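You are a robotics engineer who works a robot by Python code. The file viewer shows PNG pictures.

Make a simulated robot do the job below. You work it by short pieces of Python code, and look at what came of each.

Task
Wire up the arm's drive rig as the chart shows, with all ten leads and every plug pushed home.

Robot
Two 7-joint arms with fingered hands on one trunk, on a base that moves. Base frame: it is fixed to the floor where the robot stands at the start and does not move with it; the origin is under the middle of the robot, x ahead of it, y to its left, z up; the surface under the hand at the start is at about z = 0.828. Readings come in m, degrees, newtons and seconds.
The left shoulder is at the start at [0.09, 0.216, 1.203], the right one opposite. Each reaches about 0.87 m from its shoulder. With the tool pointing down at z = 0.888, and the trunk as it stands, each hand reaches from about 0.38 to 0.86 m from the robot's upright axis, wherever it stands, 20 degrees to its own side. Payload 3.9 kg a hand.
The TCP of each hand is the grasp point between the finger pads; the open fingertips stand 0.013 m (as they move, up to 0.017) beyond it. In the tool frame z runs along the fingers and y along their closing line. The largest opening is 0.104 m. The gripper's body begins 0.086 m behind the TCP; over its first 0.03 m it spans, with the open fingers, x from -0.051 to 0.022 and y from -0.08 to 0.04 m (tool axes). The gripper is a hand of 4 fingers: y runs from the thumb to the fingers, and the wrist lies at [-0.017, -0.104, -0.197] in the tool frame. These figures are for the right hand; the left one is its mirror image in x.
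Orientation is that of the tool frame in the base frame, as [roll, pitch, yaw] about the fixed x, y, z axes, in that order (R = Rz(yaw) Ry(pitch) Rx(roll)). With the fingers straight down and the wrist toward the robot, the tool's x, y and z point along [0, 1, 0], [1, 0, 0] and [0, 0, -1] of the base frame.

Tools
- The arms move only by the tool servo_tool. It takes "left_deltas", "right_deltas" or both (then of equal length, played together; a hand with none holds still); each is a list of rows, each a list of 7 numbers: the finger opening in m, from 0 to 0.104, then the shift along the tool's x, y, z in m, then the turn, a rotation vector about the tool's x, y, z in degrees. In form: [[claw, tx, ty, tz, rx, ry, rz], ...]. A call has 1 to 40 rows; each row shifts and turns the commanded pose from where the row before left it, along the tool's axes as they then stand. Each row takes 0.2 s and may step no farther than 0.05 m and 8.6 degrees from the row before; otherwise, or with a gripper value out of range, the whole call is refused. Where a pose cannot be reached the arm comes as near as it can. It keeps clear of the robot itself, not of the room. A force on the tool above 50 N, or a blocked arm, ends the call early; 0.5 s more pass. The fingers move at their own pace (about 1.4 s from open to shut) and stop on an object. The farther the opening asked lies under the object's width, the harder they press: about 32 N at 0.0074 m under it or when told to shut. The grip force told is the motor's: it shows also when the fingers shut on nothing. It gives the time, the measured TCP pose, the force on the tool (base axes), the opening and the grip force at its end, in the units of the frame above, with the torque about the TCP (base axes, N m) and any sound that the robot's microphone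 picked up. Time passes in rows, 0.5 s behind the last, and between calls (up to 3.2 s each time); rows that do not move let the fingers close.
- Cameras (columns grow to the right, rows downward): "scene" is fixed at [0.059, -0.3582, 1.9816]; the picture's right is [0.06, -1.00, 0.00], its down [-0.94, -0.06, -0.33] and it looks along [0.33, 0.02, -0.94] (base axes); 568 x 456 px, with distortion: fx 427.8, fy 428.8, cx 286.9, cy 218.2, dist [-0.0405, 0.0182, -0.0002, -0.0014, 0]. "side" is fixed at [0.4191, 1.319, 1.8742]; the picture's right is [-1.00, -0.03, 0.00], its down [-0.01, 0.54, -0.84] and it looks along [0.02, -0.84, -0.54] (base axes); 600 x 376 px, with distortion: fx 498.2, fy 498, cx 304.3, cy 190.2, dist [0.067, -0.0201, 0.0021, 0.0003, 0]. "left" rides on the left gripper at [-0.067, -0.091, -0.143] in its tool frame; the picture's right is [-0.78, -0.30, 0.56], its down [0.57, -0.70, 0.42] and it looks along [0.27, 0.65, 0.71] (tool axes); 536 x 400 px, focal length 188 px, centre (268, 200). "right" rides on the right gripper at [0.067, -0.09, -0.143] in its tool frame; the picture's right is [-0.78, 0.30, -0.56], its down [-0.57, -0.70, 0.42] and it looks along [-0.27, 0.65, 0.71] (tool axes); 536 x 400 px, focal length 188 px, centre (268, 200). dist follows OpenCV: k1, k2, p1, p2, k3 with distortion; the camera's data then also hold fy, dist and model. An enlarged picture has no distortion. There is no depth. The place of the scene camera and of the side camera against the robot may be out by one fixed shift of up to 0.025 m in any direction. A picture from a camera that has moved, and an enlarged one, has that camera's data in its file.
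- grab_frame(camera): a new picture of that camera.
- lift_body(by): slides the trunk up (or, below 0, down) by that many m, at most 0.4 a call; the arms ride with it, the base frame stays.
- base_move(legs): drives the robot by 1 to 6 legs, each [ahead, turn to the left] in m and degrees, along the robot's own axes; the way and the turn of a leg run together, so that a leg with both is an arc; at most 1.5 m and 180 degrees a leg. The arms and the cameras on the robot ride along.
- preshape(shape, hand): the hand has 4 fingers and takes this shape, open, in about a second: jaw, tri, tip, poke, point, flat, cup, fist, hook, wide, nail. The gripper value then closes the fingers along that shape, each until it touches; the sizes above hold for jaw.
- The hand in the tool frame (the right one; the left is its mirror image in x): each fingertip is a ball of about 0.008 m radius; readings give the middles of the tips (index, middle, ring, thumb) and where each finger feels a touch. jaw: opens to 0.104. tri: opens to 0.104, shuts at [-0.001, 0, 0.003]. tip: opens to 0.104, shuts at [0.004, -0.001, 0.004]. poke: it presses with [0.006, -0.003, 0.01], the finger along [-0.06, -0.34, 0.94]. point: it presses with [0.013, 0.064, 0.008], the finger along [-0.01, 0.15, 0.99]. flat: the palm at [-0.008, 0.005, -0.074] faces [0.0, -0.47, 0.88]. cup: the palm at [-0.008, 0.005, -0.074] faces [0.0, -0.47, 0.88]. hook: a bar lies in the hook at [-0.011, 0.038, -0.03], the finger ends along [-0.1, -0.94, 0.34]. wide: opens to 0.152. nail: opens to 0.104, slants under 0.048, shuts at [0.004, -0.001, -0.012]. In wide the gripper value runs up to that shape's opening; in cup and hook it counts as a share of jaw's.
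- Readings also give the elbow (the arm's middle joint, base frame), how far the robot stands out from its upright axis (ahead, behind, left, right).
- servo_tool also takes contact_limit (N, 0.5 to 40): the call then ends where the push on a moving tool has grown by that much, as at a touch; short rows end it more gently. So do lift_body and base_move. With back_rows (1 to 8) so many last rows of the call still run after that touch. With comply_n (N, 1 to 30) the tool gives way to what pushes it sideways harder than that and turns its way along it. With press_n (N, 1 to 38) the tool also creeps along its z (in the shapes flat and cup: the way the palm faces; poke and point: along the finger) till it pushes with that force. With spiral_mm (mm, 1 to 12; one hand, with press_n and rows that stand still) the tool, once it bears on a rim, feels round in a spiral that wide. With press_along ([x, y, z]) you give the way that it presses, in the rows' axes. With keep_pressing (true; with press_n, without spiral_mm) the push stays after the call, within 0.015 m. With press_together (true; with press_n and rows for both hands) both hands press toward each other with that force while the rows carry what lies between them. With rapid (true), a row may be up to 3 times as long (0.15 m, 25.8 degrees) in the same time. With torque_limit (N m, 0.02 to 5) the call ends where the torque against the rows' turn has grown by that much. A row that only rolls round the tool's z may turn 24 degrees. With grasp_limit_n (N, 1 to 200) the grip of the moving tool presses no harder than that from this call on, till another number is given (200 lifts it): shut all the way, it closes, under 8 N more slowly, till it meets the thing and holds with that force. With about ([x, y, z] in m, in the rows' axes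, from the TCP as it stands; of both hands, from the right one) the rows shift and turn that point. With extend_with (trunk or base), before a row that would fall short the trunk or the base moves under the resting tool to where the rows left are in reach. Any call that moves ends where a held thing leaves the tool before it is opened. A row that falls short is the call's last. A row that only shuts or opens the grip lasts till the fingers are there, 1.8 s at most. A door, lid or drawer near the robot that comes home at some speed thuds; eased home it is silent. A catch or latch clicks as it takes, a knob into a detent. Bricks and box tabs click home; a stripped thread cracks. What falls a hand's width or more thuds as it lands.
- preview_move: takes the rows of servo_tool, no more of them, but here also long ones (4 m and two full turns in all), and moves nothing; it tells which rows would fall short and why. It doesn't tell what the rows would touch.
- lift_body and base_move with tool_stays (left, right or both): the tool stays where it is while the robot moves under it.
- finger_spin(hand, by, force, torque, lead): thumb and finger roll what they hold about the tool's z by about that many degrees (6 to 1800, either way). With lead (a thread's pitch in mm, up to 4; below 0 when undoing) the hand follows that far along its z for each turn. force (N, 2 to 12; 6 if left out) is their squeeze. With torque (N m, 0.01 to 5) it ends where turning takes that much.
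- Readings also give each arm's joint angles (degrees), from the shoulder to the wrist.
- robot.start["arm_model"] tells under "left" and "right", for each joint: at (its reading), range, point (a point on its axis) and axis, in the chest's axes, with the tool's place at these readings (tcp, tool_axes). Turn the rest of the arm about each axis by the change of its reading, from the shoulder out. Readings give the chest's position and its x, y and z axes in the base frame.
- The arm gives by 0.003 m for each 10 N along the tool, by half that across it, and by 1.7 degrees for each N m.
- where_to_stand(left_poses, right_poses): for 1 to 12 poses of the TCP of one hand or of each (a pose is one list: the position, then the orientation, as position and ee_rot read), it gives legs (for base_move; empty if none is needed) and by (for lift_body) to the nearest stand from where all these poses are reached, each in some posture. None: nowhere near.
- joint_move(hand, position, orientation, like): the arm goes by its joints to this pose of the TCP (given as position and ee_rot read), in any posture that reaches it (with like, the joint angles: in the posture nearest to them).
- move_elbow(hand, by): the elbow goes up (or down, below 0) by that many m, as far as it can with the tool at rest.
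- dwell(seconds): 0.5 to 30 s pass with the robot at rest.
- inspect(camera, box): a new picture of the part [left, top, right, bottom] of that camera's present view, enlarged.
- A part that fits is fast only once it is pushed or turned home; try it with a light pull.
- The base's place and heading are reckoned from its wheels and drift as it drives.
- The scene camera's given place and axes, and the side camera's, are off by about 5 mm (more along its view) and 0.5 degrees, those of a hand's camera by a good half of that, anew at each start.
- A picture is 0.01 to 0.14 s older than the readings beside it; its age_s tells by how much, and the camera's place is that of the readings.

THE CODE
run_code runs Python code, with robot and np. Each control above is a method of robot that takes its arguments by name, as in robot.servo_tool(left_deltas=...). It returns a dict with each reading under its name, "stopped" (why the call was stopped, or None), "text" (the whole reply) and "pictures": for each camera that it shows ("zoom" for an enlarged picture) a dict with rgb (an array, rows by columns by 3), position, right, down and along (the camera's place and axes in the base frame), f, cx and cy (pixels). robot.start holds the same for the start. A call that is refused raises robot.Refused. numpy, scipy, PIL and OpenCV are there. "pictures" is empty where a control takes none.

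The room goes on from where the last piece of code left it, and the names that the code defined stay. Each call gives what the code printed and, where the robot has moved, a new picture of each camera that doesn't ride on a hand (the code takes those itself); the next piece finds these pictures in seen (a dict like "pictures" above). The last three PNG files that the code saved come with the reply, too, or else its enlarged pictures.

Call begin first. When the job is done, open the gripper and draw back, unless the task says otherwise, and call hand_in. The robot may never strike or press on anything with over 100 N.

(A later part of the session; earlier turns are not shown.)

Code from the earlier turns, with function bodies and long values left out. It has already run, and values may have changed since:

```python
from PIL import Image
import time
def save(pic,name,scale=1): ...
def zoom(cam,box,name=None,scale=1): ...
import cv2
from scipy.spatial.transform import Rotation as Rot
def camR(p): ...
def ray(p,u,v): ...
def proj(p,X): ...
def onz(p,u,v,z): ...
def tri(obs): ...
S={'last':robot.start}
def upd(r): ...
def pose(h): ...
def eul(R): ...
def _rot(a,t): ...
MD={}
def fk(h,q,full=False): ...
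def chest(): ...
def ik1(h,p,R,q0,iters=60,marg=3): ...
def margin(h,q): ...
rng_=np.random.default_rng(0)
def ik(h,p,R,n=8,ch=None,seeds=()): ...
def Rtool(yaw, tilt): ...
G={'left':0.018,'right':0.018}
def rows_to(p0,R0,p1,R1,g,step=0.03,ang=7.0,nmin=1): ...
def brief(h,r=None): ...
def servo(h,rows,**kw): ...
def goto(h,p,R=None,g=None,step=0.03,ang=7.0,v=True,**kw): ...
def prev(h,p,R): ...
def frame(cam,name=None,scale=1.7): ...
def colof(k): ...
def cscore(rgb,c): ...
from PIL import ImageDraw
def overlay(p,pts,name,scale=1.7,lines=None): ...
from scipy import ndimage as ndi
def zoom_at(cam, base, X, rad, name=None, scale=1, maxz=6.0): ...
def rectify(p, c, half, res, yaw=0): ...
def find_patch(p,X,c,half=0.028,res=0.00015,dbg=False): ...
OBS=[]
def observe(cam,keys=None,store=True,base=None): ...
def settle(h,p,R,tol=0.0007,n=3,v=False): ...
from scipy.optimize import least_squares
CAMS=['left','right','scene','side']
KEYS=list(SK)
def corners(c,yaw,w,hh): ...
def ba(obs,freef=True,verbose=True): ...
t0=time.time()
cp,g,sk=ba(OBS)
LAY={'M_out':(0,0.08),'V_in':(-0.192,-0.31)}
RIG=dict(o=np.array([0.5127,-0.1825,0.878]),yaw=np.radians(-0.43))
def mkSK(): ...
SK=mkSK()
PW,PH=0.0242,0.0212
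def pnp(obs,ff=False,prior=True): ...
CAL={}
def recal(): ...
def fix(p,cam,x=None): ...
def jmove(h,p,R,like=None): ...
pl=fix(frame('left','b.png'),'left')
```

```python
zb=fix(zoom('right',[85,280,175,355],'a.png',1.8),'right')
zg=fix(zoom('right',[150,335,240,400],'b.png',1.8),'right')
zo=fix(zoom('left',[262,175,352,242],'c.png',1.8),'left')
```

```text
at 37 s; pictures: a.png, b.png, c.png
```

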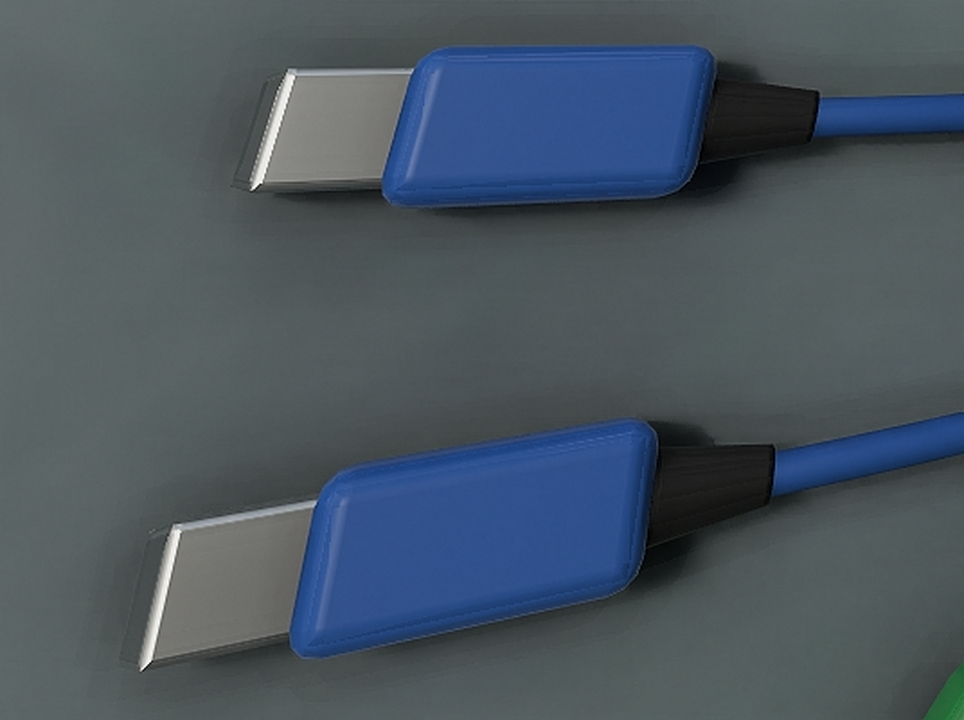

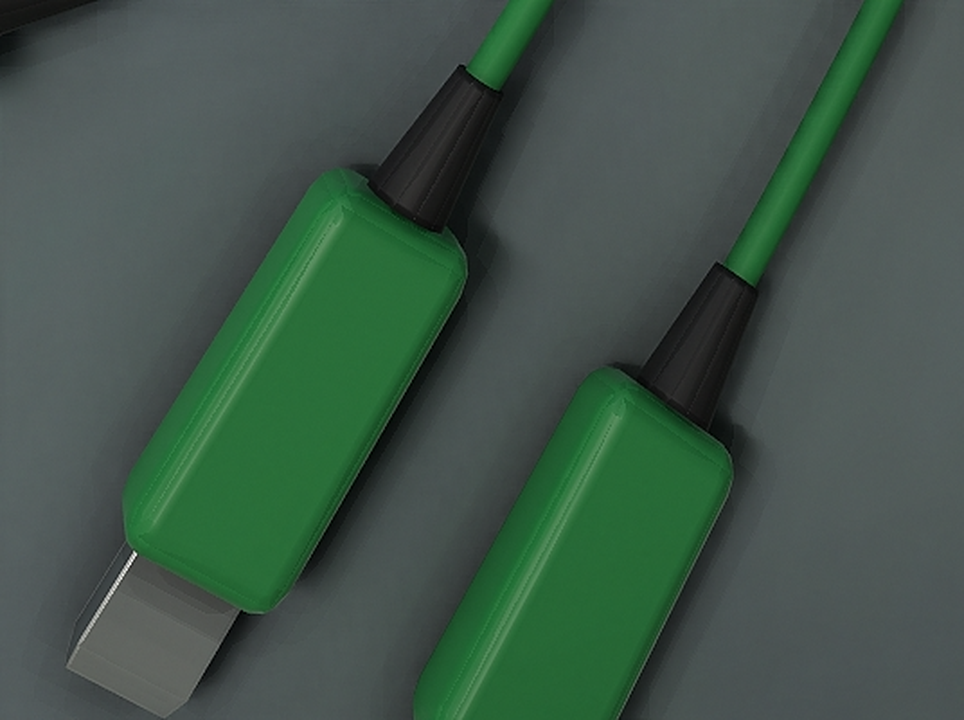

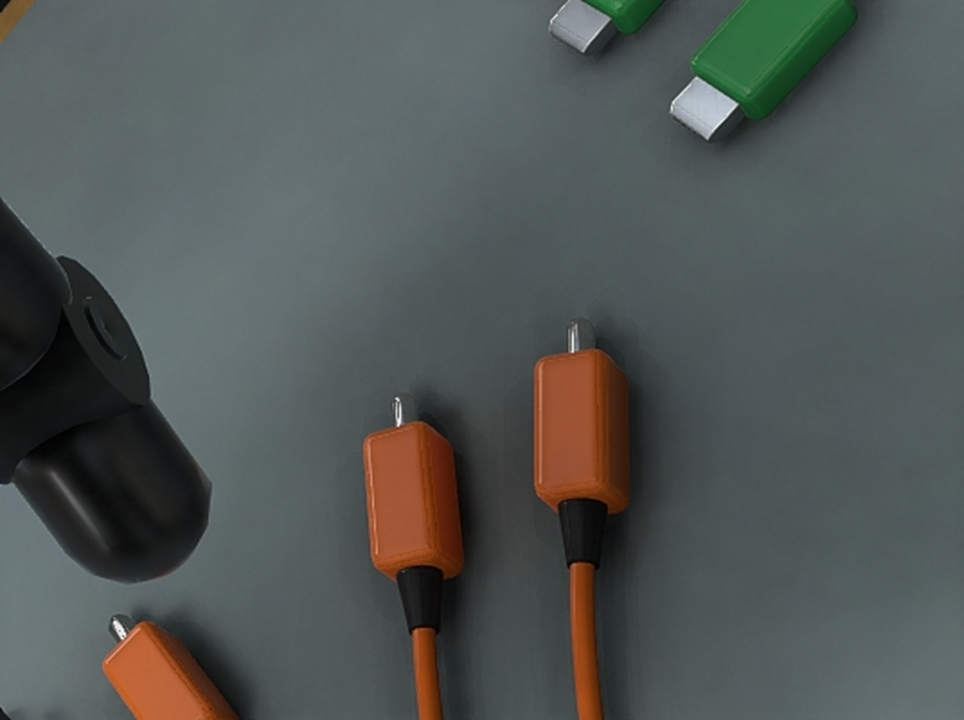

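```python
TZ=0.828
def vcam(p,X,half=0.035,n=420,up=None):
    # virtual camera at the same place, looking straight at X
    o=np.array(p['position']); a=np.array(X)-o; D=np.linalg.norm(a); a/=D
    r=np.array(p['right']) if up is None else np.cross(a,up); r=r-a*(r@a); r/=np.linalg.norm(r); d=np.cross(a,r)
    f=n/2/(half/D); q=dict(position=o,right=r,down=d,along=a,f=f,cx=(n-1)/2,cy=(n-1)/2,cam=p.get('cam'))
    U,V=np.meshgrid((np.arange(n)-q['cx'])/f,(np.arange(n)-q['cy'])/f); P=o+U[...,None]*r+V[...,None]*d+a
    uv=proj(p,P.reshape(-1,3)).reshape(n,n,2).astype(np.float32)
    q['rgb']=cv2.remap(np.ascontiguousarray(p['rgb']),uv[...,0],uv[...,1],cv2.INTER_CUBIC)
    H,W=p['rgb'].shape[:2]; q['valid']=(uv[...,0]>2)&(uv[...,0]<W-3)&(uv[...,1]>2)&(uv[...,1]<H-3); q['mmpx']=D/f; q['srcpx']=D/p['f']
    return q
def cmask_score(rgb,c):
    a=cv2.GaussianBlur(rgb.astype(np.float32),(0,0),1.0); R_,G_,B_=a[...,0],a[...,1],a[...,2]; s=a.sum(-1)+30
    if c=='o': return (R_-np.maximum(G_,B_))/s*3
    if c=='g': return (G_-np.maximum(R_,B_))/s*3*1.3
    return (B_-np.maximum(G_,R_))/s*3*1.2
def body_contour(q,c,X,thr=0.3):
    s=cmask_score(q['rgb'],c); m=(s>thr).astype(np.uint8)
    k=int(0.0055/q['mmpx'])|1; core=cv2.morphologyEx(m,cv2.MORPH_OPEN,cv2.getStructuringElement(cv2.MORPH_ELLIPSE,(k,k)))
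    lab,nl=ndi.label(core)
    if nl==0: return None
    u,v=proj(q,X)[0]; cs=np.array(ndi.center_of_mass(core,lab,range(1,nl+1)))[:,::-1]; l=1+np.argmin(np.linalg.norm(cs-[u,v],axis=1))
    k2=int(0.002/q['mmpx'])|1; near=cv2.dilate((lab==l).astype(np.uint8),np.ones((k2,k2),np.uint8))
    mm=ndi.binary_fill_holes(m&near).astype(np.uint8)
    cnt=max(cv2.findContours(mm,cv2.RETR_EXTERNAL,cv2.CHAIN_APPROX_NONE)[0],key=len)[:,0,:]
    ok=cv2.erode(q['valid'].astype(np.uint8),np.ones((5,5),np.uint8))[cnt[:,1],cnt[:,0]]>0
    return cnt[ok][::3].astype(float)
SG=np.array([[i,j,k] for i in(-1,1) for j in(-1,1) for k in(-1,1)],float)
def hull_sd(H,P):
    # signed distance of points P to convex hull of H (2D)
    H=H[cv2.convexHull(H.astype(np.float32),returnPoints=False)[:,0]]; A=H; B=np.roll(H,-1,0); E=B-A
    t=np.clip(((P[:,None]-A)*E).sum(-1)/((E*E).sum(-1)+1e-12),0,1); d=np.linalg.norm(P[:,None]-(A+t[...,None]*E),axis=-1).min(1)
    cr=E[:,0]*(P[:,None,1]-A[:,1])-E[:,1]*(P[:,None,0]-A[:,0]); ins=(cr>=0).all(1)|(cr<=0).all(1)
    return np.where(ins,-d,d)
def body_res(q,cnt,c,R,dim):
    L,W,T,r=dim; H=proj(q,c+(SG*(np.array([L,W,T])/2-r))@R.T); D=(c-q['position'])@q['along']
    return ((hull_sd(H,cnt)+0.5)*D/q['f']-r)*1000
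def Rz(a): return _rot(np.array([0,0,1.]),a)
def views_of(X,cams,rad=0.035):
    out=[]
    for cam in cams:
        b=fix(frame(cam),cam); z=zoom_at(cam,b,X,rad)
        if z is not None: out.append(vcam(fix(z,cam),X,rad))
    return out
def fit_dims(qs,c,X,yaw):
    cn=[body_contour(q,c,X) for q in qs]
    def res(x): return np.concatenate([body_res(q,k,np.array([x[0],x[1],TZ+x[5]/2])+(q['right']*x[7+2*i]+q['down']*x[8+2*i]),Rz(x[2]),x[3:7])*(1 if q['cam'] in('left','right') else .5) for i,(q,k) in enumerate(zip(qs,cn)) ]+[x[7:]*300])
    s=least_squares(res,np.r_[X[0],X[1],yaw,0.025,0.016,0.011,0.002,np.zeros(2*len(qs))],x_scale=0.001,loss='cauchy',f_scale=0.15)
    return s.x,cn
def tile(ims,name,cols=None):
    ims=[Image.fromarray(i) if isinstance(i,np.ndarray) else i for i in ims]; cols=cols or len(ims); w,h=ims[0].size; rows=(len(ims)+cols-1)//cols
    T=Image.new('RGB',(w*cols,h*rows))
    for i,im in enumerate(ims): T.paste(im.resize((w,h)),((i%cols)*w,(i//cols)*h))
    T.save(name)
ims=[];FD={}
for c,X,yaw,cams in(('b',onz(zb,480/1.8,540/1.8,0.835),2.5,['right','scene','side']),('g',onz(zg,300/1.8,390/1.8,0.835),3.14,['right','scene','side']),('o',onz(zo,580/1.8,430/1.8,0.835),-1,['left','scene','side'])):
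    qs=views_of(X,cams); x,cn=fit_dims(qs,c,X,yaw); print(c,x[:2],np.degrees(x[2]),x[3:]*1000); FD[c]=(x,qs)
    for q,k in zip(qs,cn):
        im=q['rgb'].copy(); im[k[:,1].astype(int),k[:,0].astype(int)]=255; ims.append(im)
tile(ims,'a.png',3)
```

```text
b [ 0.2817 -0.6702] 129.68059060796813 [28.9014 15.3455 14.5901  2.9706  1.9667  0.0702 -0.139   1.6854 -1.0969  7.4891]
g [ 0.284  -0.7292] 182.3921112068009 [24.2859  6.1336 25.9795 -9.7188 -0.2314 -0.3676  0.1116  5.399   0.0446  3.6997]
o [ 0.6576 -0.0279] -48.06205365594581 [29.9455 15.0206 -3.6497  2.9852  0.8588 -0.012   0.0599  0.1499 -0.0616  0.4288]
at 37 s; pictures: a.png
```

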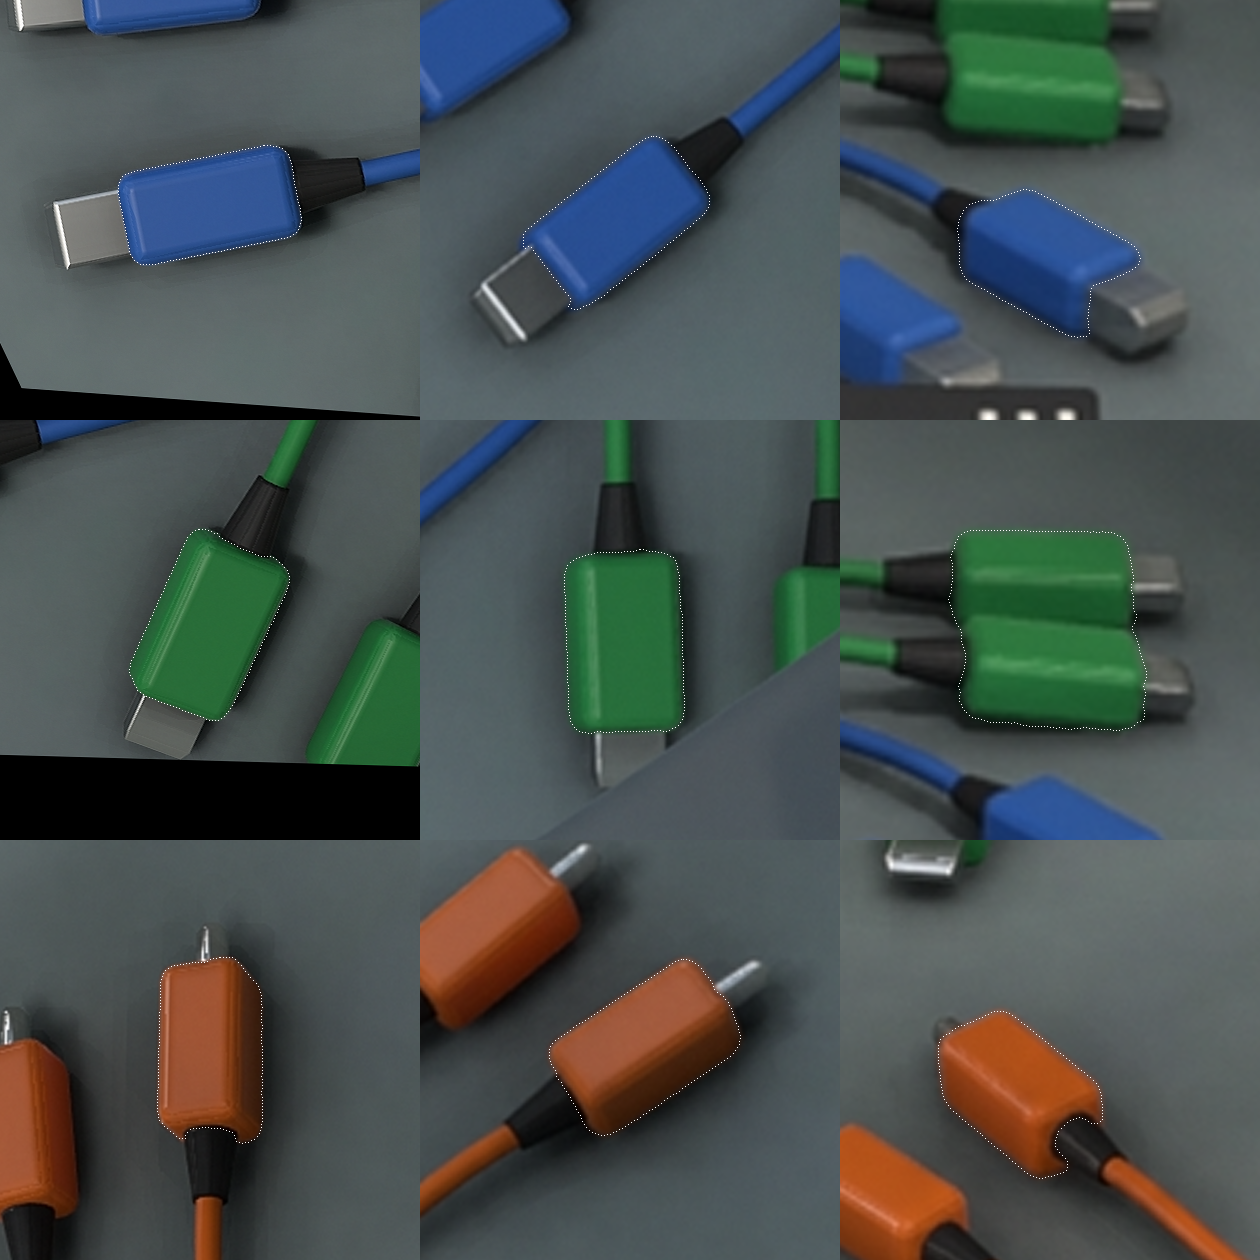

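```python
OBS=[o for o in OBS if o['cam'] in('left','right')]
for cam in('scene','side'): print(cam,list(observe(cam)))
recal(); print(CAL)
def fit_dims(qs,c,X,yaw):
    cn=[body_contour(q,c,X) for q in qs]
    def res(x): return np.concatenate([body_res(q,k,np.array([x[0],x[1],TZ+x[5]/2])+(q['right']*x[7+2*i]+q['down']*x[8+2*i]),Rz(x[2]),x[3:7])*(1 if q['cam'] in('left','right') else .5) for i,(q,k) in enumerate(zip(qs,cn)) ]+[x[7:]*100])
    x=np.r_[X[0],X[1],yaw,0.028,0.016,0.014,0.002,np.zeros(2*len(qs))]
    lo=np.r_[-9,-9,-9,0.02,0.01,0.008,0.0005,-np.ones(2*len(qs))]; hi=np.r_[9,9,9,0.04,0.025,0.02,0.004,np.ones(2*len(qs))]
    for fs in(2,0.15): x=least_squares(res,x,x_scale=0.001,loss='cauchy',f_scale=fs,bounds=(lo,hi)).x
    return x,cn
for c,X,yaw,cams in(('b',onz(zb,480/1.8,540/1.8,0.835),2.26,['right','scene','side']),('b',onz(zb,550/1.8,125/1.8,0.835),2.2,['right','scene']),('g',onz(zg,300/1.8,390/1.8,0.835),3.14,['right','scene']),('g',onz(pl,567/1.7,302/1.7,0.835),1.5,['left','scene','side']),('o',onz(zo,580/1.8,430/1.8,0.835),-0.84,['left','scene','side']),('o',onz(zo,412/1.8,500/1.8,0.835),-0.8,['left','scene','side'])):
    qs=views_of(X,cams); x,cn=fit_dims(qs,c,X,yaw); print(c,x[:2],np.degrees(x[2]).round(1),(x[3:]*1000).round(1)); FD.setdefault(c+'L',[]).append((x,qs))
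Image.new('RGB',(8,8)).save('a.png')
```

```text
scene ['V_in', 'D1_in', 'D1_out', 'D1_mot', 'D1_enc', 'D2_in', 'D2_out', 'D2_mot', 'D2_enc', 'D3_in', 'D3_out', 'D3_mot', 'D3_enc', 'EL_enc', 'WR_mot', 'WR_enc', 'SH_mot', 'SH_enc']
side ['M_out', 'V_in', 'D1_in', 'D1_out', 'D1_mot', 'D1_enc', 'D2_in', 'EL_mot']
{'left': array([-0.0006,  0.002 ,  0.0009,  0.0052, -0.0008, -0.0009]), 'right': array([ 0.    , -0.0012, -0.0072,  0.0013, -0.0016, -0.0033]), 'scene': array([ 0.0045,  0.0058,  0.0116, -0.0016,  0.0041,  0.0079]), 'side': array([ 0.007 , -0.0031,  0.0092, -0.0027, -0.0048, -0.0045])}
b [ 0.2819 -0.6711] 129.7 [28.9 15.3 14.6  2.9  1.  -0.2 -0.4  2.6 -0.8  8. ]
b [ 0.3115 -0.6474] 125.2 [29.5 16.   8.7  2.9  1.3  0.   0.1  0.8]
g [ 0.2821 -0.7601] 182.1 [ 29.8  18.3  12.    3.2 -23.4 -12.5 -26.5  -0. ]
g [ 0.6757 -0.1119] 85.7 [28.9 17.8 11.2  2.8  0.8  0.   4.6 -0.3 -4.3  5. ]
o [ 0.6763 -0.0139] -48.1 [30.1 15.2 15.6  3.3 26.   2.4 12.7 21.9 20.9 -0.1]
o [0.6925 0.0032] -41.3 [30.3 16.  15.5  3.5 15.  11.6 -0.2 18.6 16.1  8.1]
at 37 s; pictures: a.png
```

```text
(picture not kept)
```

```python
def rob(r,s): return np.sign(r)*s*np.sqrt(np.log1p((r/s)**2))
SIG={'left':0.002,'right':0.002,'scene':0.0007,'side':0.0015}
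def fit_dims(qs,c,X,yaw):
    cn=[body_contour(q,c,X) for q in qs]
    def res(x,fs): return np.concatenate([rob(body_res(q,k,np.array([x[0],x[1],TZ+x[5]/2])+(q['right']*x[7+2*i]+q['down']*x[8+2*i]),Rz(x[2]),x[3:7]),fs)*(1 if q['cam'] in('left','right') else .5) for i,(q,k) in enumerate(zip(qs,cn)) ]+[x[7+2*i:9+2*i]/SIG[q['cam']]*0.15 for i,q in enumerate(qs)])
    x=np.r_[X[0],X[1],yaw,0.028,0.016,0.014,0.002,np.zeros(2*len(qs))]
    lo=np.r_[-9,-9,-9,0.02,0.01,0.008,0.0005,-np.ones(2*len(qs))]; hi=np.r_[9,9,9,0.04,0.025,0.02,0.004,np.ones(2*len(qs))]
    for fs in(2,0.15): x=least_squares(res,x,x_scale=0.001,args=(fs,),bounds=(lo,hi)).x
    return x,cn
for c in 'bgo':
    for i,(x,qs) in enumerate(FD[c+'L']):
        X=qs[0]['position']+qs[0]['along']*qs[0]['mmpx']*qs[0]['f']
        x,cn=fit_dims(qs,c,X,x[2]); FD[c+'L'][i]=(x,qs); print(c,x[:2],np.degrees(x[2]).round(1),(x[3:]*1000).round(1))
# top views with a mm grid along the plug
ims=[]
for c,i,j in(('b',0,0),('g',0,0),('o',0,0),('b',0,1),('g',1,1),('o',0,1)):
    x,qs=FD[c+'L'][i]; q=qs[j]; C=np.array([x[0],x[1],TZ+x[5]/2])+(q['right']*x[7+2*j]+q['down']*x[8+2*j])
    im,toW=rectify(q,C,0.032,0.00016,np.degrees(x[2])); im=Image.fromarray(im); d=ImageDraw.Draw(im)
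    for mm in range(-30,31,5):
        v=199.5-mm/0.16; d.line([150,v,160,v],fill='yellow'); d.line([240,v,250,v],fill='yellow'); d.text((125,v-5),str(mm),fill='yellow'); d.line([v,15,v,22],fill='yellow')
    ims.append(im)
tile(ims,'a.png',3)
```

```text
b [ 0.2806 -0.6697] 129.6 [28.9 15.3 14.7  3.   2.9 -0.6  0.4  0.7 -2.2  7.3]
b [ 0.3106 -0.6477] 125.2 [29.5 15.9  9.1  3.   1.6 -0.8 -0.1  0.2]
g [ 0.2807 -0.7324] 182.1 [28.8 17.1 12.9  2.4  0.9 -2.3 -0.4  0.1]
g [ 0.677 -0.115] 85.7 [29.  17.6 11.5  2.8  0.   3.   1.4  0.7 -3.4  6.8]
o [ 0.6541 -0.0293] -48.2 [29.3 14.7 15.5  3.   0.9  2.9  1.3  1.5 -3.5  8.8]
o [0.6731 0.0016] -41.3 [29.5 15.4 15.2  3.3  1.5  2.4  1.4  1.4 -3.6  8.4]
at 37 s; pictures: a.png
```

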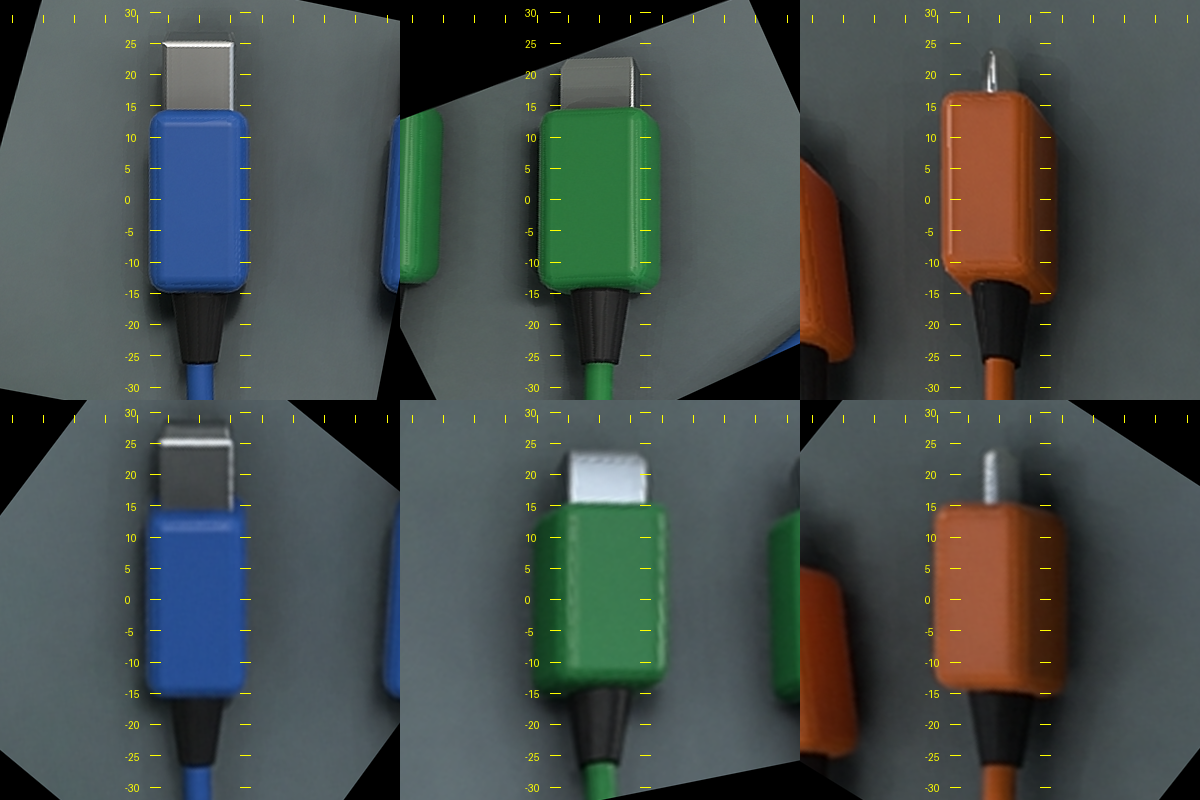

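```python
for TZ in (0.822,0.820,0.818):
  print(TZ)
  for c in 'bgo':
    for i,(x,qs) in enumerate(FD[c+'L']):
        if len(qs)<3: continue
        X=np.array([x[0],x[1],TZ+0.007])
        x,cn=fit_dims(qs,c,X,x[2]); print(c,x[:2],np.degrees(x[2]).round(1),(x[3:]*1000).round(1))
# socket hole sizes
b=fix(frame('scene'),'scene'); ims=[]
for k in('D1_in','D1_mot','D1_enc'):
    z=fix(zoom_at('left',fix(frame('left'),'left'),SK[k],0.02),'left'); W=find_patch(z,SK[k],colof(k)); 
    im,toW=rectify(z,W.mean(0),0.016,0.00008); im=Image.fromarray(im); d=ImageDraw.Draw(im)
    for mm in range(-12,13,2):
        v=199.5-mm/0.08; d.line([190,v,210,v],fill='yellow'); d.line([v,190,v,210],fill='yellow')
    ims.append(im)
tile(ims,'a.png')
```

```text
0.822
b [ 0.2807 -0.6719] 129.6 [29.6 15.7 14.6  3.1  1.2 -1.1  0.2  0.5 -1.4  3.1]
g [ 0.6794 -0.1147] 85.7 [28.9 17.5 11.7  2.5  0.3  0.6  0.6  0.  -1.4  1.9]
o [ 0.6563 -0.0285] -48.2 [29.8 14.9 15.7  3.1  0.9  1.2  0.6  0.8 -1.3  3.8]
o [0.6754 0.0024] -41.3 [30.  15.7 15.4  3.4  1.   0.9  0.6  0.7 -1.5  3.5]
0.82
b [ 0.281  -0.6724] 129.6 [29.9 15.8 14.6  3.2  0.8 -1.   0.1  0.3 -1.   1.7]
g [ 0.6802 -0.1146] 85.7 [29.1 17.5 12.1  2.7  0.5 -0.2  0.4 -0.2 -0.8  0.7]
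o [ 0.657  -0.0283] -48.2 [29.9 15.  15.7  3.2  0.8  0.7  0.3  0.5 -0.7  2. ]
o [0.6762 0.0027] -41.3 [30.2 15.8 15.4  3.5  0.8  0.5  0.3  0.5 -0.8  1.8]
0.818
b [ 0.2815 -0.6728] 129.6 [30.1 15.9 14.5  3.2  0.3 -0.5  0.   0.1 -0.3  0.1]
g [ 0.681  -0.1146] 85.6 [29.1 17.5 12.6  3.   0.7 -0.9  0.1 -0.3 -0.1 -0.6]
o [ 0.6577 -0.028 ] -48.1 [30.1 15.1 15.7  3.2  0.7  0.   0.1  0.2 -0.1  0.3]
o [0.6769 0.0029] -41.3 [30.4 15.9 15.5  3.5  0.6 -0.  -0.   0.2 -0.1  0.1]
Traceback (most recent call last):
  File "code20", line 13, in <module>
    im,toW=rectify(z,W.mean(0),0.016,0.00008); im=Image.fromarray(im); d=ImageDraw.Draw(im)
                     ^^^^^^
AttributeError: 'NoneType' object has no attribute 'mean'
at 37 s; pictures: 383_zoom.png, 385_zoom.png, 387_zoom.png
```

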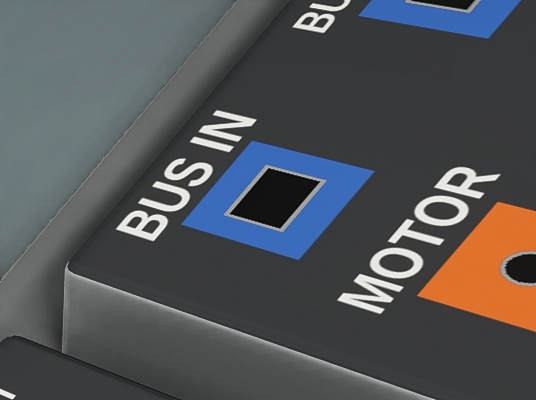

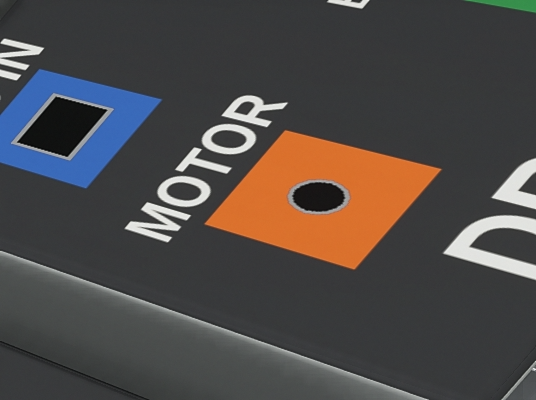

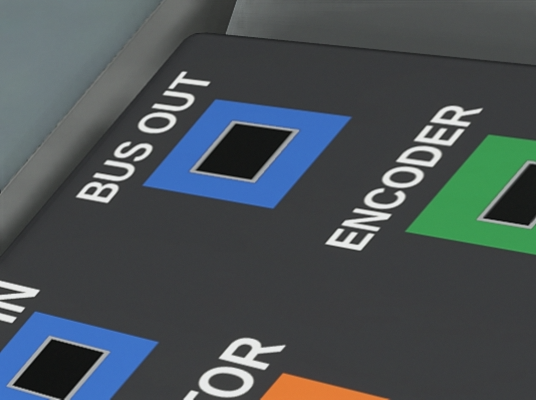

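```python
TZ=0.818
DIM={'b':(0.030,0.016,0.0145,0.003),'g':(0.0297,0.0178,0.0125,0.003),'o':(0.030,0.0156,0.0156,0.0032)}
TIP={'b':(0.012,0.0117,0.0095),'g':(0.009,0.012,0.0055),'o':(0.010,0.0055,0.0055)}
b=fix(frame('scene'),'scene'); ims=[]
for k in('D1_in','D1_mot','D1_enc','V_in','SH_mot','SH_enc'):
    z=fix(zoom_at('scene',b,SK[k],0.02),'scene')
    im,toW=rectify(z,SK[k],0.016,0.0001); im=Image.fromarray(im); d=ImageDraw.Draw(im)
    for mm in range(-12,13,2):
        v=159.5-mm/0.1; d.line([155,v,165,v],fill='yellow'); d.line([v,155,v,165],fill='yellow')
    ims.append(im)
tile(ims,'a.png',3)
# lead lengths from the scene picture
def L(pts): P=np.array([onz(b,u,v,0.822) for u,v in pts]); return np.linalg.norm(np.diff(P,axis=0),axis=1).sum()
print('blue left',L([(72,199),(90,158),(104,133),(112,137),(104,162),(85,201)]))
print('green left',L([(73,251),(105,267),(130,275),(141,290),(133,297),(100,282),(66,264)]))
print('orange top',L([(274,122),(245,145),(222,170),(225,180),(235,177),(258,153),(283,129)]))
print('green top',L([(224,132),(260,136),(292,141),(298,150),(290,155),(255,149),(221,144)]))
```

```text
blue left 0.4723840390498474
green left 0.47757689621133875
orange top 0.501403379202423
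green top 0.4864175904417691
at 37 s; pictures: a.png
```

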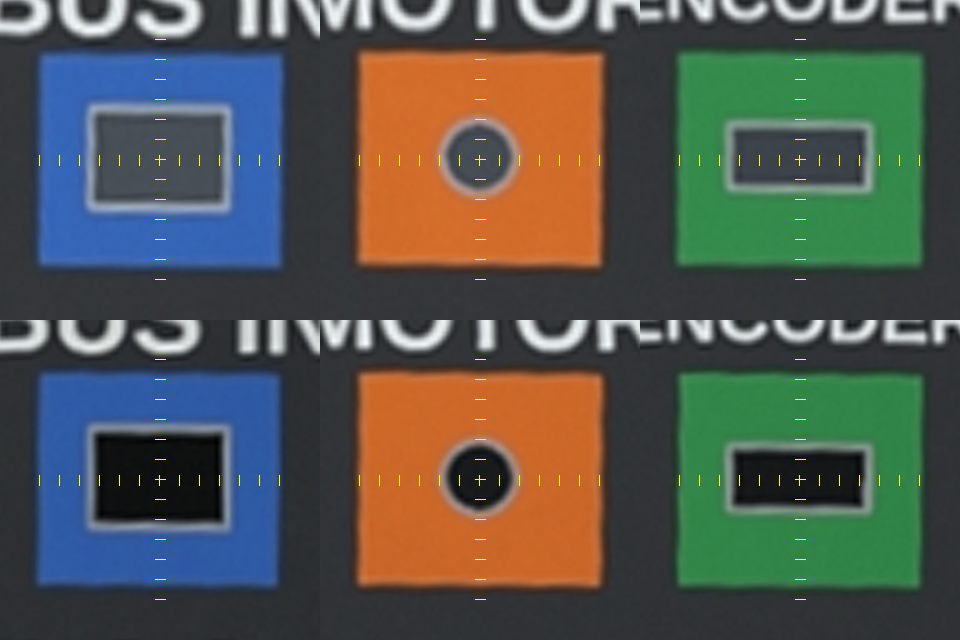

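```python
SGN={'right':1,'left':-1}; OTH={'right':'left','left':'right'}
def pinchframe(h,skew=15.5):
    s=SGN[h]; y=np.array([s*np.sin(np.radians(skew)),np.cos(np.radians(skew)),0.02]); y/=np.linalg.norm(y); x=np.cross(y,[0,0,1.]); x/=np.linalg.norm(x)
    return np.array([s*0.004,-0.0005,0.0037]),np.array([x,y,np.cross(x,y)]).T
def plug_in_tool(h,phi,skew=15.5):
    # phi>0: plug tip toward the index side (type A); phi<0: toward the ring side (type B). plug frame: x axis to tip, y width
    o,P=pinchframe(h,skew); a=SGN[h]*np.sin(np.radians(phi))*P[:,0]+np.cos(np.radians(phi))*P[:,2]
    return o,np.array([a,P[:,1],np.cross(a,P[:,1])]).T
def tool_for(c,Rp,inh):
    R=Rp@inh[1].T; return np.array(c)-R@inh[0],R
def pick_pose(h,c,head,phi,skew=15.5):
    inh=plug_in_tool(h,phi,skew); best=None
    for fl in(0,180):
        Rp=Rz(np.radians(head))@_rot(np.array([1.,0,0]),np.radians(fl)); p,R=tool_for(c,Rp,inh)
        if best is None or R[2,2]<best[1][2,2]: best=(p,R)
    return best
def Rsock(wy):  # plug frame in socket: x down, width along heading wy (deg, rig frame)
    a=np.array([0,0,-1.]); y=Rz(RIG['yaw']+np.radians(wy))@np.array([1.,0,0]); return np.array([a,y,np.cross(a,y)]).T
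# batch kinematics
def fkb(h,Q):
    m=MD[h]; N=len(Q); R=np.tile(np.eye(3),(N,1,1)); t=np.zeros((N,3)); P=np.zeros((N,7,3)); A=np.zeros((N,7,3))
    for i in range(7):
        a=m['ax'][i]; P[:,i]=R@m['pt'][i]+t; A[:,i]=R@a
        K=np.array([[0,-a[2],a[1]],[a[2],0,-a[0]],[-a[1],a[0],0]]); th=np.radians(Q[:,i]-m['at'][i])[:,None,None]
        Ri=np.eye(3)+np.sin(th)*K+(1-np.cos(th))*(K@K); ti=m['pt'][i]-Ri@m['pt'][i]
        t=(R@ti[...,None])[...,0]+t; R=R@Ri
    return R@m['tcp']+t,R@m['R'],P,A
def ikb(h,Pt,Rt,Q,iters=50,marg=3,null=0.25):
    m=MD[h]; lo=m['rng'][:,0]+marg; hi=m['rng'][:,1]-marg; mid=(lo+hi)/2; hw=(hi-lo)/2; Q=np.array(Q,float)
    for it in range(iters+1):
        pc,Rc,P,A=fkb(h,Q); e=np.concatenate([Pt-pc,0.3*Rot.from_matrix(Rt@Rc.transpose(0,2,1)).as_rotvec()],1)
        if it==iters: break
        J=np.concatenate([np.cross(A,pc[:,None]-P),0.3*A],2).transpose(0,2,1); JT=J.transpose(0,2,1)
        Jp=JT@np.linalg.inv(J@JT+1e-4*np.eye(6)); dq=(Jp@e[...,None])[...,0]
        if it<iters-min(12,iters//2):
            g=-((Q-mid)/hw)**5*null; dq+=g-(Jp@(J@g[...,None]))[...,0]
        n=np.abs(dq).max(1,keepdims=True); dq*=np.minimum(1,0.35/(n+1e-9)); Q=np.clip(Q+np.degrees(dq),lo,hi)
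    return Q,np.linalg.norm(e,axis=1),P
def arm_spheres(h,q,ch=None):
    c,C=ch or chest(); p,R,P,A=fk(h,q,True); P=P@C.T+c; p=C@p+c; R=C@R; s=SGN[h]
    el=P[3]; wr=p+R@np.array([-0.017*s,-0.104,-0.197]); out=[]
    for t in(0.3,0.65,1): out.append((P[1]*(1-t)+el*t,0.065,'upper'))
    for t in(0.25,0.5,0.75,1): out.append((el*(1-t)+wr*t,0.055-0.008*t,'fore'))
    return out+hand_spheres(h,p,R)
def hand_spheres(h,p,R):
    s=SGN[h]; L=[((-0.017,-0.065,-0.145),0.04,'wrist'),((0.067,-0.09,-0.143),0.022,'cam'),((-0.012,-0.02,-0.11),0.035,'palm'),((-0.012,0.02,-0.09),0.03,'palm')]
    return [(p+R@(np.array(x)*[s,1,1]),r,n) for x,r,n in L]
def boxd(X,lo,hi): d=np.maximum(np.array(lo)-X,X-np.array(hi)); return np.linalg.norm(np.maximum(d,0))+min(d.max(),0)
def env_d(X):
    D={'table':boxd(X,[0.17,-0.92,0.75],[0.92,1.2,TZ]),'drives':boxd(X,[0.425,-0.56,0.8],[0.535,0.0,0.878]),'motors':boxd(X,[0.255,-0.54,0.8],[0.37,-0.01,0.878]),
       'wall':0.9-X[0],'sill':boxd(X,[0.80,-0.28,0.96],[1,2,1.04]),'rwall':X[1]+0.95,'pole':boxd(X,[0.44,0.47,0.8],[0.55,1.2,1.25])}
    Y=Rz(-np.radians(10.3))@(X-np.array([0.60,-0.445,TZ]))
    sl=np.array([-np.cos(np.radians(25)),0,np.sin(np.radians(25))])
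    D['chart']=max(boxd(Y,[0,-0.43,0],[0.2,0.0,0.26]),Y@sl)
    k=min(D,key=D.get); return D[k],k
def clear(sph):
    return min(((env_d(X)[0]-r,n+'-'+env_d(X)[1]) for X,r,n in sph),key=lambda a:a[0])
def body_clear(sph,ch=None):
    c,C=ch or chest()
    return min(min(boxd(C.T@(X-c),[-0.12,-0.15,-0.22],[0.14,0.15,0.35]),boxd(C.T@(X-c),[-0.25,-0.1,-1],[0.0,0.1,0]))-r for X,r,n in sph[2:])
def ikall(h,p,R,ch=None,n=24):
    ch=ch or chest(); c,C=ch; Q0=rng_.uniform(MD[h]['rng'][:,0],MD[h]['rng'][:,1],(n,7))*0.85; Q0[0]=S['last'][h+'_joint angles']
    Q,e,P=ikb(h,np.tile(C.T@(np.array(p)-c),(n,1)),np.tile(C.T@R,(n,1,1)),Q0); out=[]
    for q in sorted(Q[e<0.002],key=lambda q:-margin(h,q)):
        if any(np.abs(q-o[0]).max()<30 for o in out): continue
        sp=arm_spheres(h,q,ch); cl=clear(sp); bc=body_clear(sp,ch)
        if cl[0]>0 and bc>0: out.append((q,margin(h,q),cl,bc))
    return out
t0=time.time()
c0,C0=chest()
for dx,dz in((0,0),(0,0.12),(-0.12,-0.05),(-0.12,0.08)):
    ch=(c0+[dx,0,dz],C0); print('shift',dx,dz)
    for h,wy in(('right',90),('left',-90)):
        s=''
        for k in('M_out','D1_in','D2_in','D3_out','D1_mot','D3_enc','EL_mot','WR_mot','SH_enc','V_in'):
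            p,R=tool_for(SK[k]+[0,0,0.015],Rsock(wy),plug_in_tool(h,48)); o=ikall(h,p,R,ch,16); s+=f' {k}:'+(f'{o[0][1]:.0f}' if o else '--')
        print('  ',h,s)
print(time.time()-t0)
```

```text
shift 0 0
   right  M_out:39 D1_in:41 D2_in:51 D3_out:59 D1_mot:35 D3_enc:60 EL_mot:17 WR_mot:12 SH_enc:28 V_in:39
   left  M_out:44 D1_in:40 D2_in:12 D3_out:-- D1_mot:41 D3_enc:-- EL_mot:8 WR_mot:36 SH_enc:-- V_in:--
shift 0 0.12
   right  M_out:61 D1_in:58 D2_in:60 D3_out:40 D1_mot:53 D3_enc:45 EL_mot:42 WR_mot:41 SH_enc:41 V_in:54
   left  M_out:46 D1_in:22 D2_in:-- D3_out:-- D1_mot:33 D3_enc:-- EL_mot:48 WR_mot:35 SH_enc:-- V_in:--
shift -0.12 -0.05
   right  M_out:55 D1_in:57 D2_in:62 D3_out:50 D1_mot:49 D3_enc:61 EL_mot:20 WR_mot:24 SH_enc:40 V_in:44
   left  M_out:52 D1_in:41 D2_in:7 D3_out:-- D1_mot:42 D3_enc:-- EL_mot:22 WR_mot:40 SH_enc:8 V_in:--
shift -0.12 0.08
   right  M_out:59 D1_in:62 D2_in:69 D3_out:-- D1_mot:56 D3_enc:18 EL_mot:45 WR_mot:44 SH_enc:45 V_in:62
   left  M_out:42 D1_in:25 D2_in:-- D3_out:-- D1_mot:31 D3_enc:-- EL_mot:48 WR_mot:36 SH_enc:-- V_in:--
6.591310739517212
at 37 s; pictures: none, as the robot has not moved
```

```python
def draw_plug(q,c,C,R,im=None,col=(255,255,0),sc=1):
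    im=im or Image.fromarray(q['rgb']); d=ImageDraw.Draw(im); L,W,T,r=DIM[c]; tl,tw,tt=TIP[c]
    sp=np.array([[np.cos(a)*np.cos(b),np.sin(a)*np.cos(b),np.sin(b)] for a in np.linspace(0,6.28,12,endpoint=False) for b in(-1.57,-1,-0.5,0,0.5,1,1.57)])
    ci=np.array([[0,np.cos(a),np.sin(a)] for a in np.linspace(0,6.28,16,endpoint=False)])
    body=((SG*(np.array([L,W,T])/2-r))[:,None]+sp*r).reshape(-1,3)
    tip=np.r_[ci*tw/2+[L/2,0,0],ci*tw/2+[L/2+tl,0,0]] if c=='o' else SG*[tl/2,tw/2,tt/2]+[L/2+tl/2,0,0]
    slv=np.r_[ci*0.0046+[-L/2,0,0],ci*0.003+[-L/2-0.012,0,0]]
    for P in(body,tip,slv):
        uv=proj(q,C+P@R.T)*sc; hh=uv[cv2.convexHull(uv.astype(np.float32),returnPoints=False)[:,0]]; d.line([tuple(a) for a in hh]+[tuple(hh[0])],fill=col)
    return im
TIP={'b':(0.012,0.0117,0.008),'g':(0.009,0.012,0.0045),'o':(0.010,0.0055,0.0055)}
def fit_table(c,X,head,cams=('scene',),z0=None,qs=None):
    z0=TZ if z0 is None else z0; X=np.array([X[0],X[1],z0+0.007]); qs=qs or views_of(X,cams); cn=[body_contour(q,c,X) for q in qs]
    use=[(q,k) for q,k in zip(qs,cn) if k is not None and len(k)>20]; best=None
    X=onz(use[0][0],*use[0][1].mean(0),X[2])
    for roll in((0,90) if c!='o' else(0,)):
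        z=z0+(DIM[c][2] if roll==0 else DIM[c][1])/2; Rx=_rot(np.array([1.,0,0]),np.radians(roll))
        def res(x,fs): return np.concatenate([rob(body_res(q,k,np.array([x[0],x[1],z])+(q['right']*x[3+2*i]+q['down']*x[4+2*i]),Rz(x[2])@Rx,DIM[c]),fs) for i,(q,k) in enumerate(use)]+[x[3+2*i:5+2*i]/SIG[q['cam']]*0.3 for i,(q,k) in enumerate(use)])
        x=np.r_[X[0],X[1],np.radians(head),np.zeros(2*len(use))]
        for fs in(2,0.2): s=least_squares(res,x,x_scale=0.001,args=(fs,)); x=s.x
        if best is None or s.cost<best['cost']: best=dict(c=np.array([x[0],x[1],z]),head=np.degrees(x[2]),roll=roll,cost=s.cost,R=Rz(x[2])@Rx,off=x[3:],n=sum(len(k) for q,k in use),col=c)
    best['ims']=[draw_plug(q,c,best['c']+q['right']*best['off'][2*i]+q['down']*best['off'][2*i+1],best['R']) for i,(q,k) in enumerate(use)]
    print(c,best['c'],'head %.1f roll %d rms %.2f'%(best['head'],best['roll'],np.sqrt(2*best['cost']/best['n'])),'off',np.round(best['off']*1000,1))
    return best
def goto(h,p,R=None,g=None,step=0.03,ang=7.0,v=True,rest=2,**kw):
    p0,R0=pose(h); R=R0 if R is None else R; g=G[h] if g is None else g; p=np.array(p,float)
    r=servo(h,rows_to(p0,R0,p,R,g,step,ang)+[[float(g),0,0,0,0,0,0]]*rest,**kw)
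    p1,R1=pose(h)
    if v or r['stopped'] or 'out of reach' in r['text']: print(brief(h,r),'err mm',np.round((p1-p)*1000,1),'deg',round(float(np.degrees(Rot.from_matrix(R1@R.T).magnitude())),1))
    return r
r=upd(robot.lift_body(by=0.10)); upd(robot.dwell(seconds=0.5)); print(S['last']['chest position'],S['last']['left_elbow'])
goto('right',[0.42,-0.55,1.08],Rtool(0,0))
sc=fix(frame('scene'),'scene')
A=fit_table('b',onz(sc,395,221,TZ+0.007),77,('scene','right')); B=fit_table('b',onz(sc,392,234,TZ+0.007),77,('scene','right'))
tile(A['ims']+B['ims'],'a.png',2)
for P_ in(A,B):
    for phi in(50,-45):
        p,R=pick_pose('right',P_['c'],P_['head'],phi); print(phi,p,eul(R),[(np.round(o[0]),round(o[1]),o[2]) for o in ikall('right',p,R)][:2])
```

```text
[0.0009, -0.0001, 1.3799] [0.3264, 0.3924, 1.3805]
right p=[0.4229, -0.5517, 1.0824] rot=[-179.9, -0.3, 90.1] F=[0.19, 0.76, 0.31] w=0.0171 gf=0.0 q=[-18, 47, 37, 93, -112, 70, 151] stop=None   err mm [ 2.9 -1.7  2.4] deg 0.3
b [ 0.4387 -0.646   0.826 ] head 74.7 roll 90 rms 0.41 off [ -0.6   2.4  14.3 -16. ]
b [ 0.4243 -0.6419  0.8252] head 74.9 roll 0 rms 0.15 off [-0.1  0.1  1.1 -0.7]
50 [ 0.4366 -0.6511  0.8263] [-168.4142  -38.5724   54.7547] []
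-45 [ 0.4394 -0.646   0.8314] [ 164.0096   42.6572 -126.5656] []
50 [ 0.4222 -0.6469  0.8255] [-168.4142  -38.5724   54.9482] []
-45 [ 0.425  -0.6418  0.8307] [ 164.0096   42.6572 -126.372 ] []
at 41 s; pictures: scene, side, a.png
```

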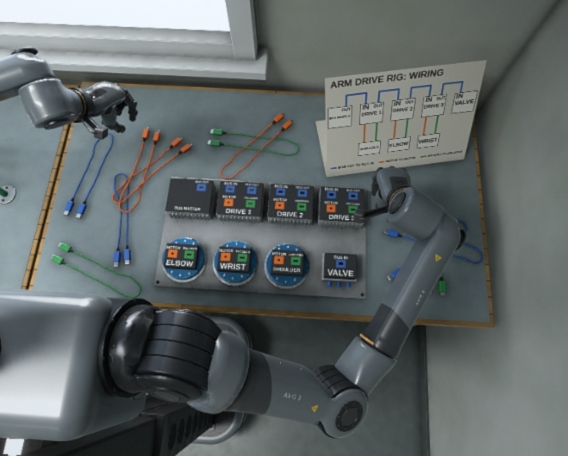

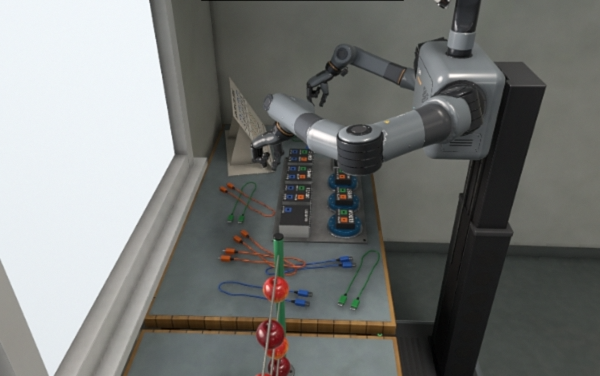

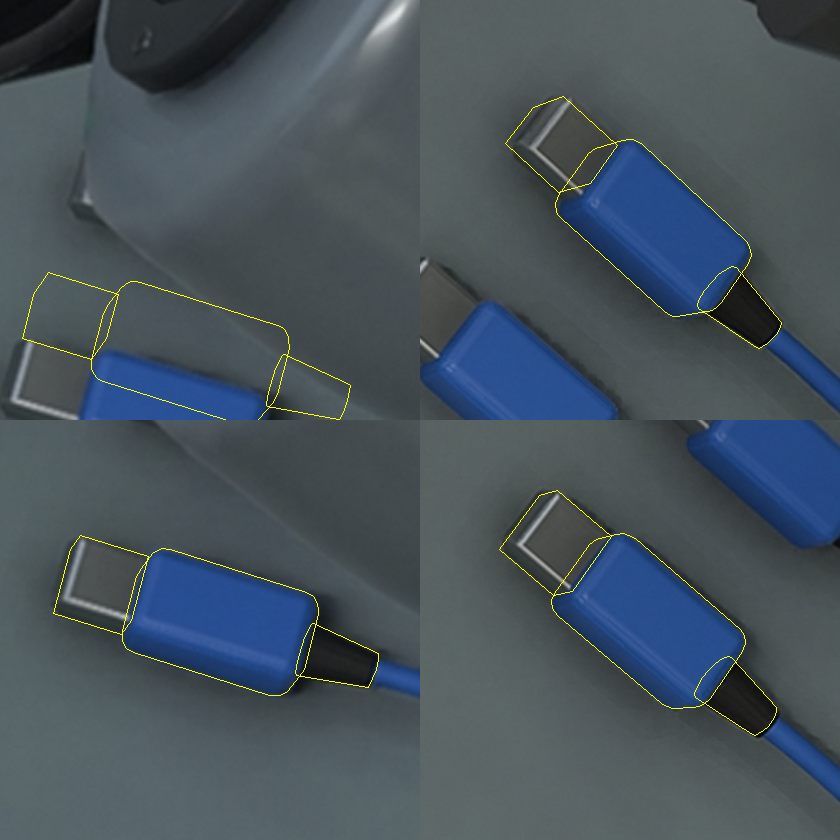

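```python
p,R=pick_pose('right',B['c'],B['head'],50)
print([(n,round(env_d(X)[0]-r,3),env_d(X)[1]) for X,r,n in hand_spheres('right',p,R)])
c0,C0=chest()
for dz in(0,-0.05,-0.1,-0.2):
    print(dz,[(np.round(o[0]),round(o[1]),o[2]) for o in ikall('right',p,R,(c0+[0,0,dz],C0))][:2])
print(prev('right',p,R)['text'])
```

```text
[('wrist', np.float64(0.078), 'table'), ('cam', np.float64(0.136), 'motors'), ('palm', np.float64(0.052), 'table'), ('palm', np.float64(0.036), 'table')]
0 []
-0.05 []
-0.1 [(array([  4.,  47.,  30.,  47.,  82., -67., -17.]), 45, (np.float64(0.03581908638061074), 'palm-table')), (array([ 16.,  38.,  57.,  45.,  52., -78., -23.]), 37, (np.float64(0.03581908638061074), 'palm-table'))]
-0.2 [(array([-15.,  64.,  20.,  69., 104., -59.,  -1.]), 51, (np.float64(0.035819095380610594), 'palm-table')), (array([ 15.,  96., -78.,  63.,  26.,  45., 121.]), 51, (np.float64(0.03581909538061026), 'palm-table'))]
right hand would fall short: row 5, 6 (row 5: joint 4 at its end (1 is at the shoulder); short by 0.003 m and 1.0 degrees; the last pose is in reach with the trunk moved by -0.2 m; with extend_with the robot looks for a place from which the rows are in reach)
right fingertips at the last pose, as now bent (base frame): [[0.438, -0.646, 0.824], [0.403, -0.68, 0.853], [0.39, -0.696, 0.848], [0.404, -0.637, 0.824]]
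at 41 s; pictures: scene, side
```

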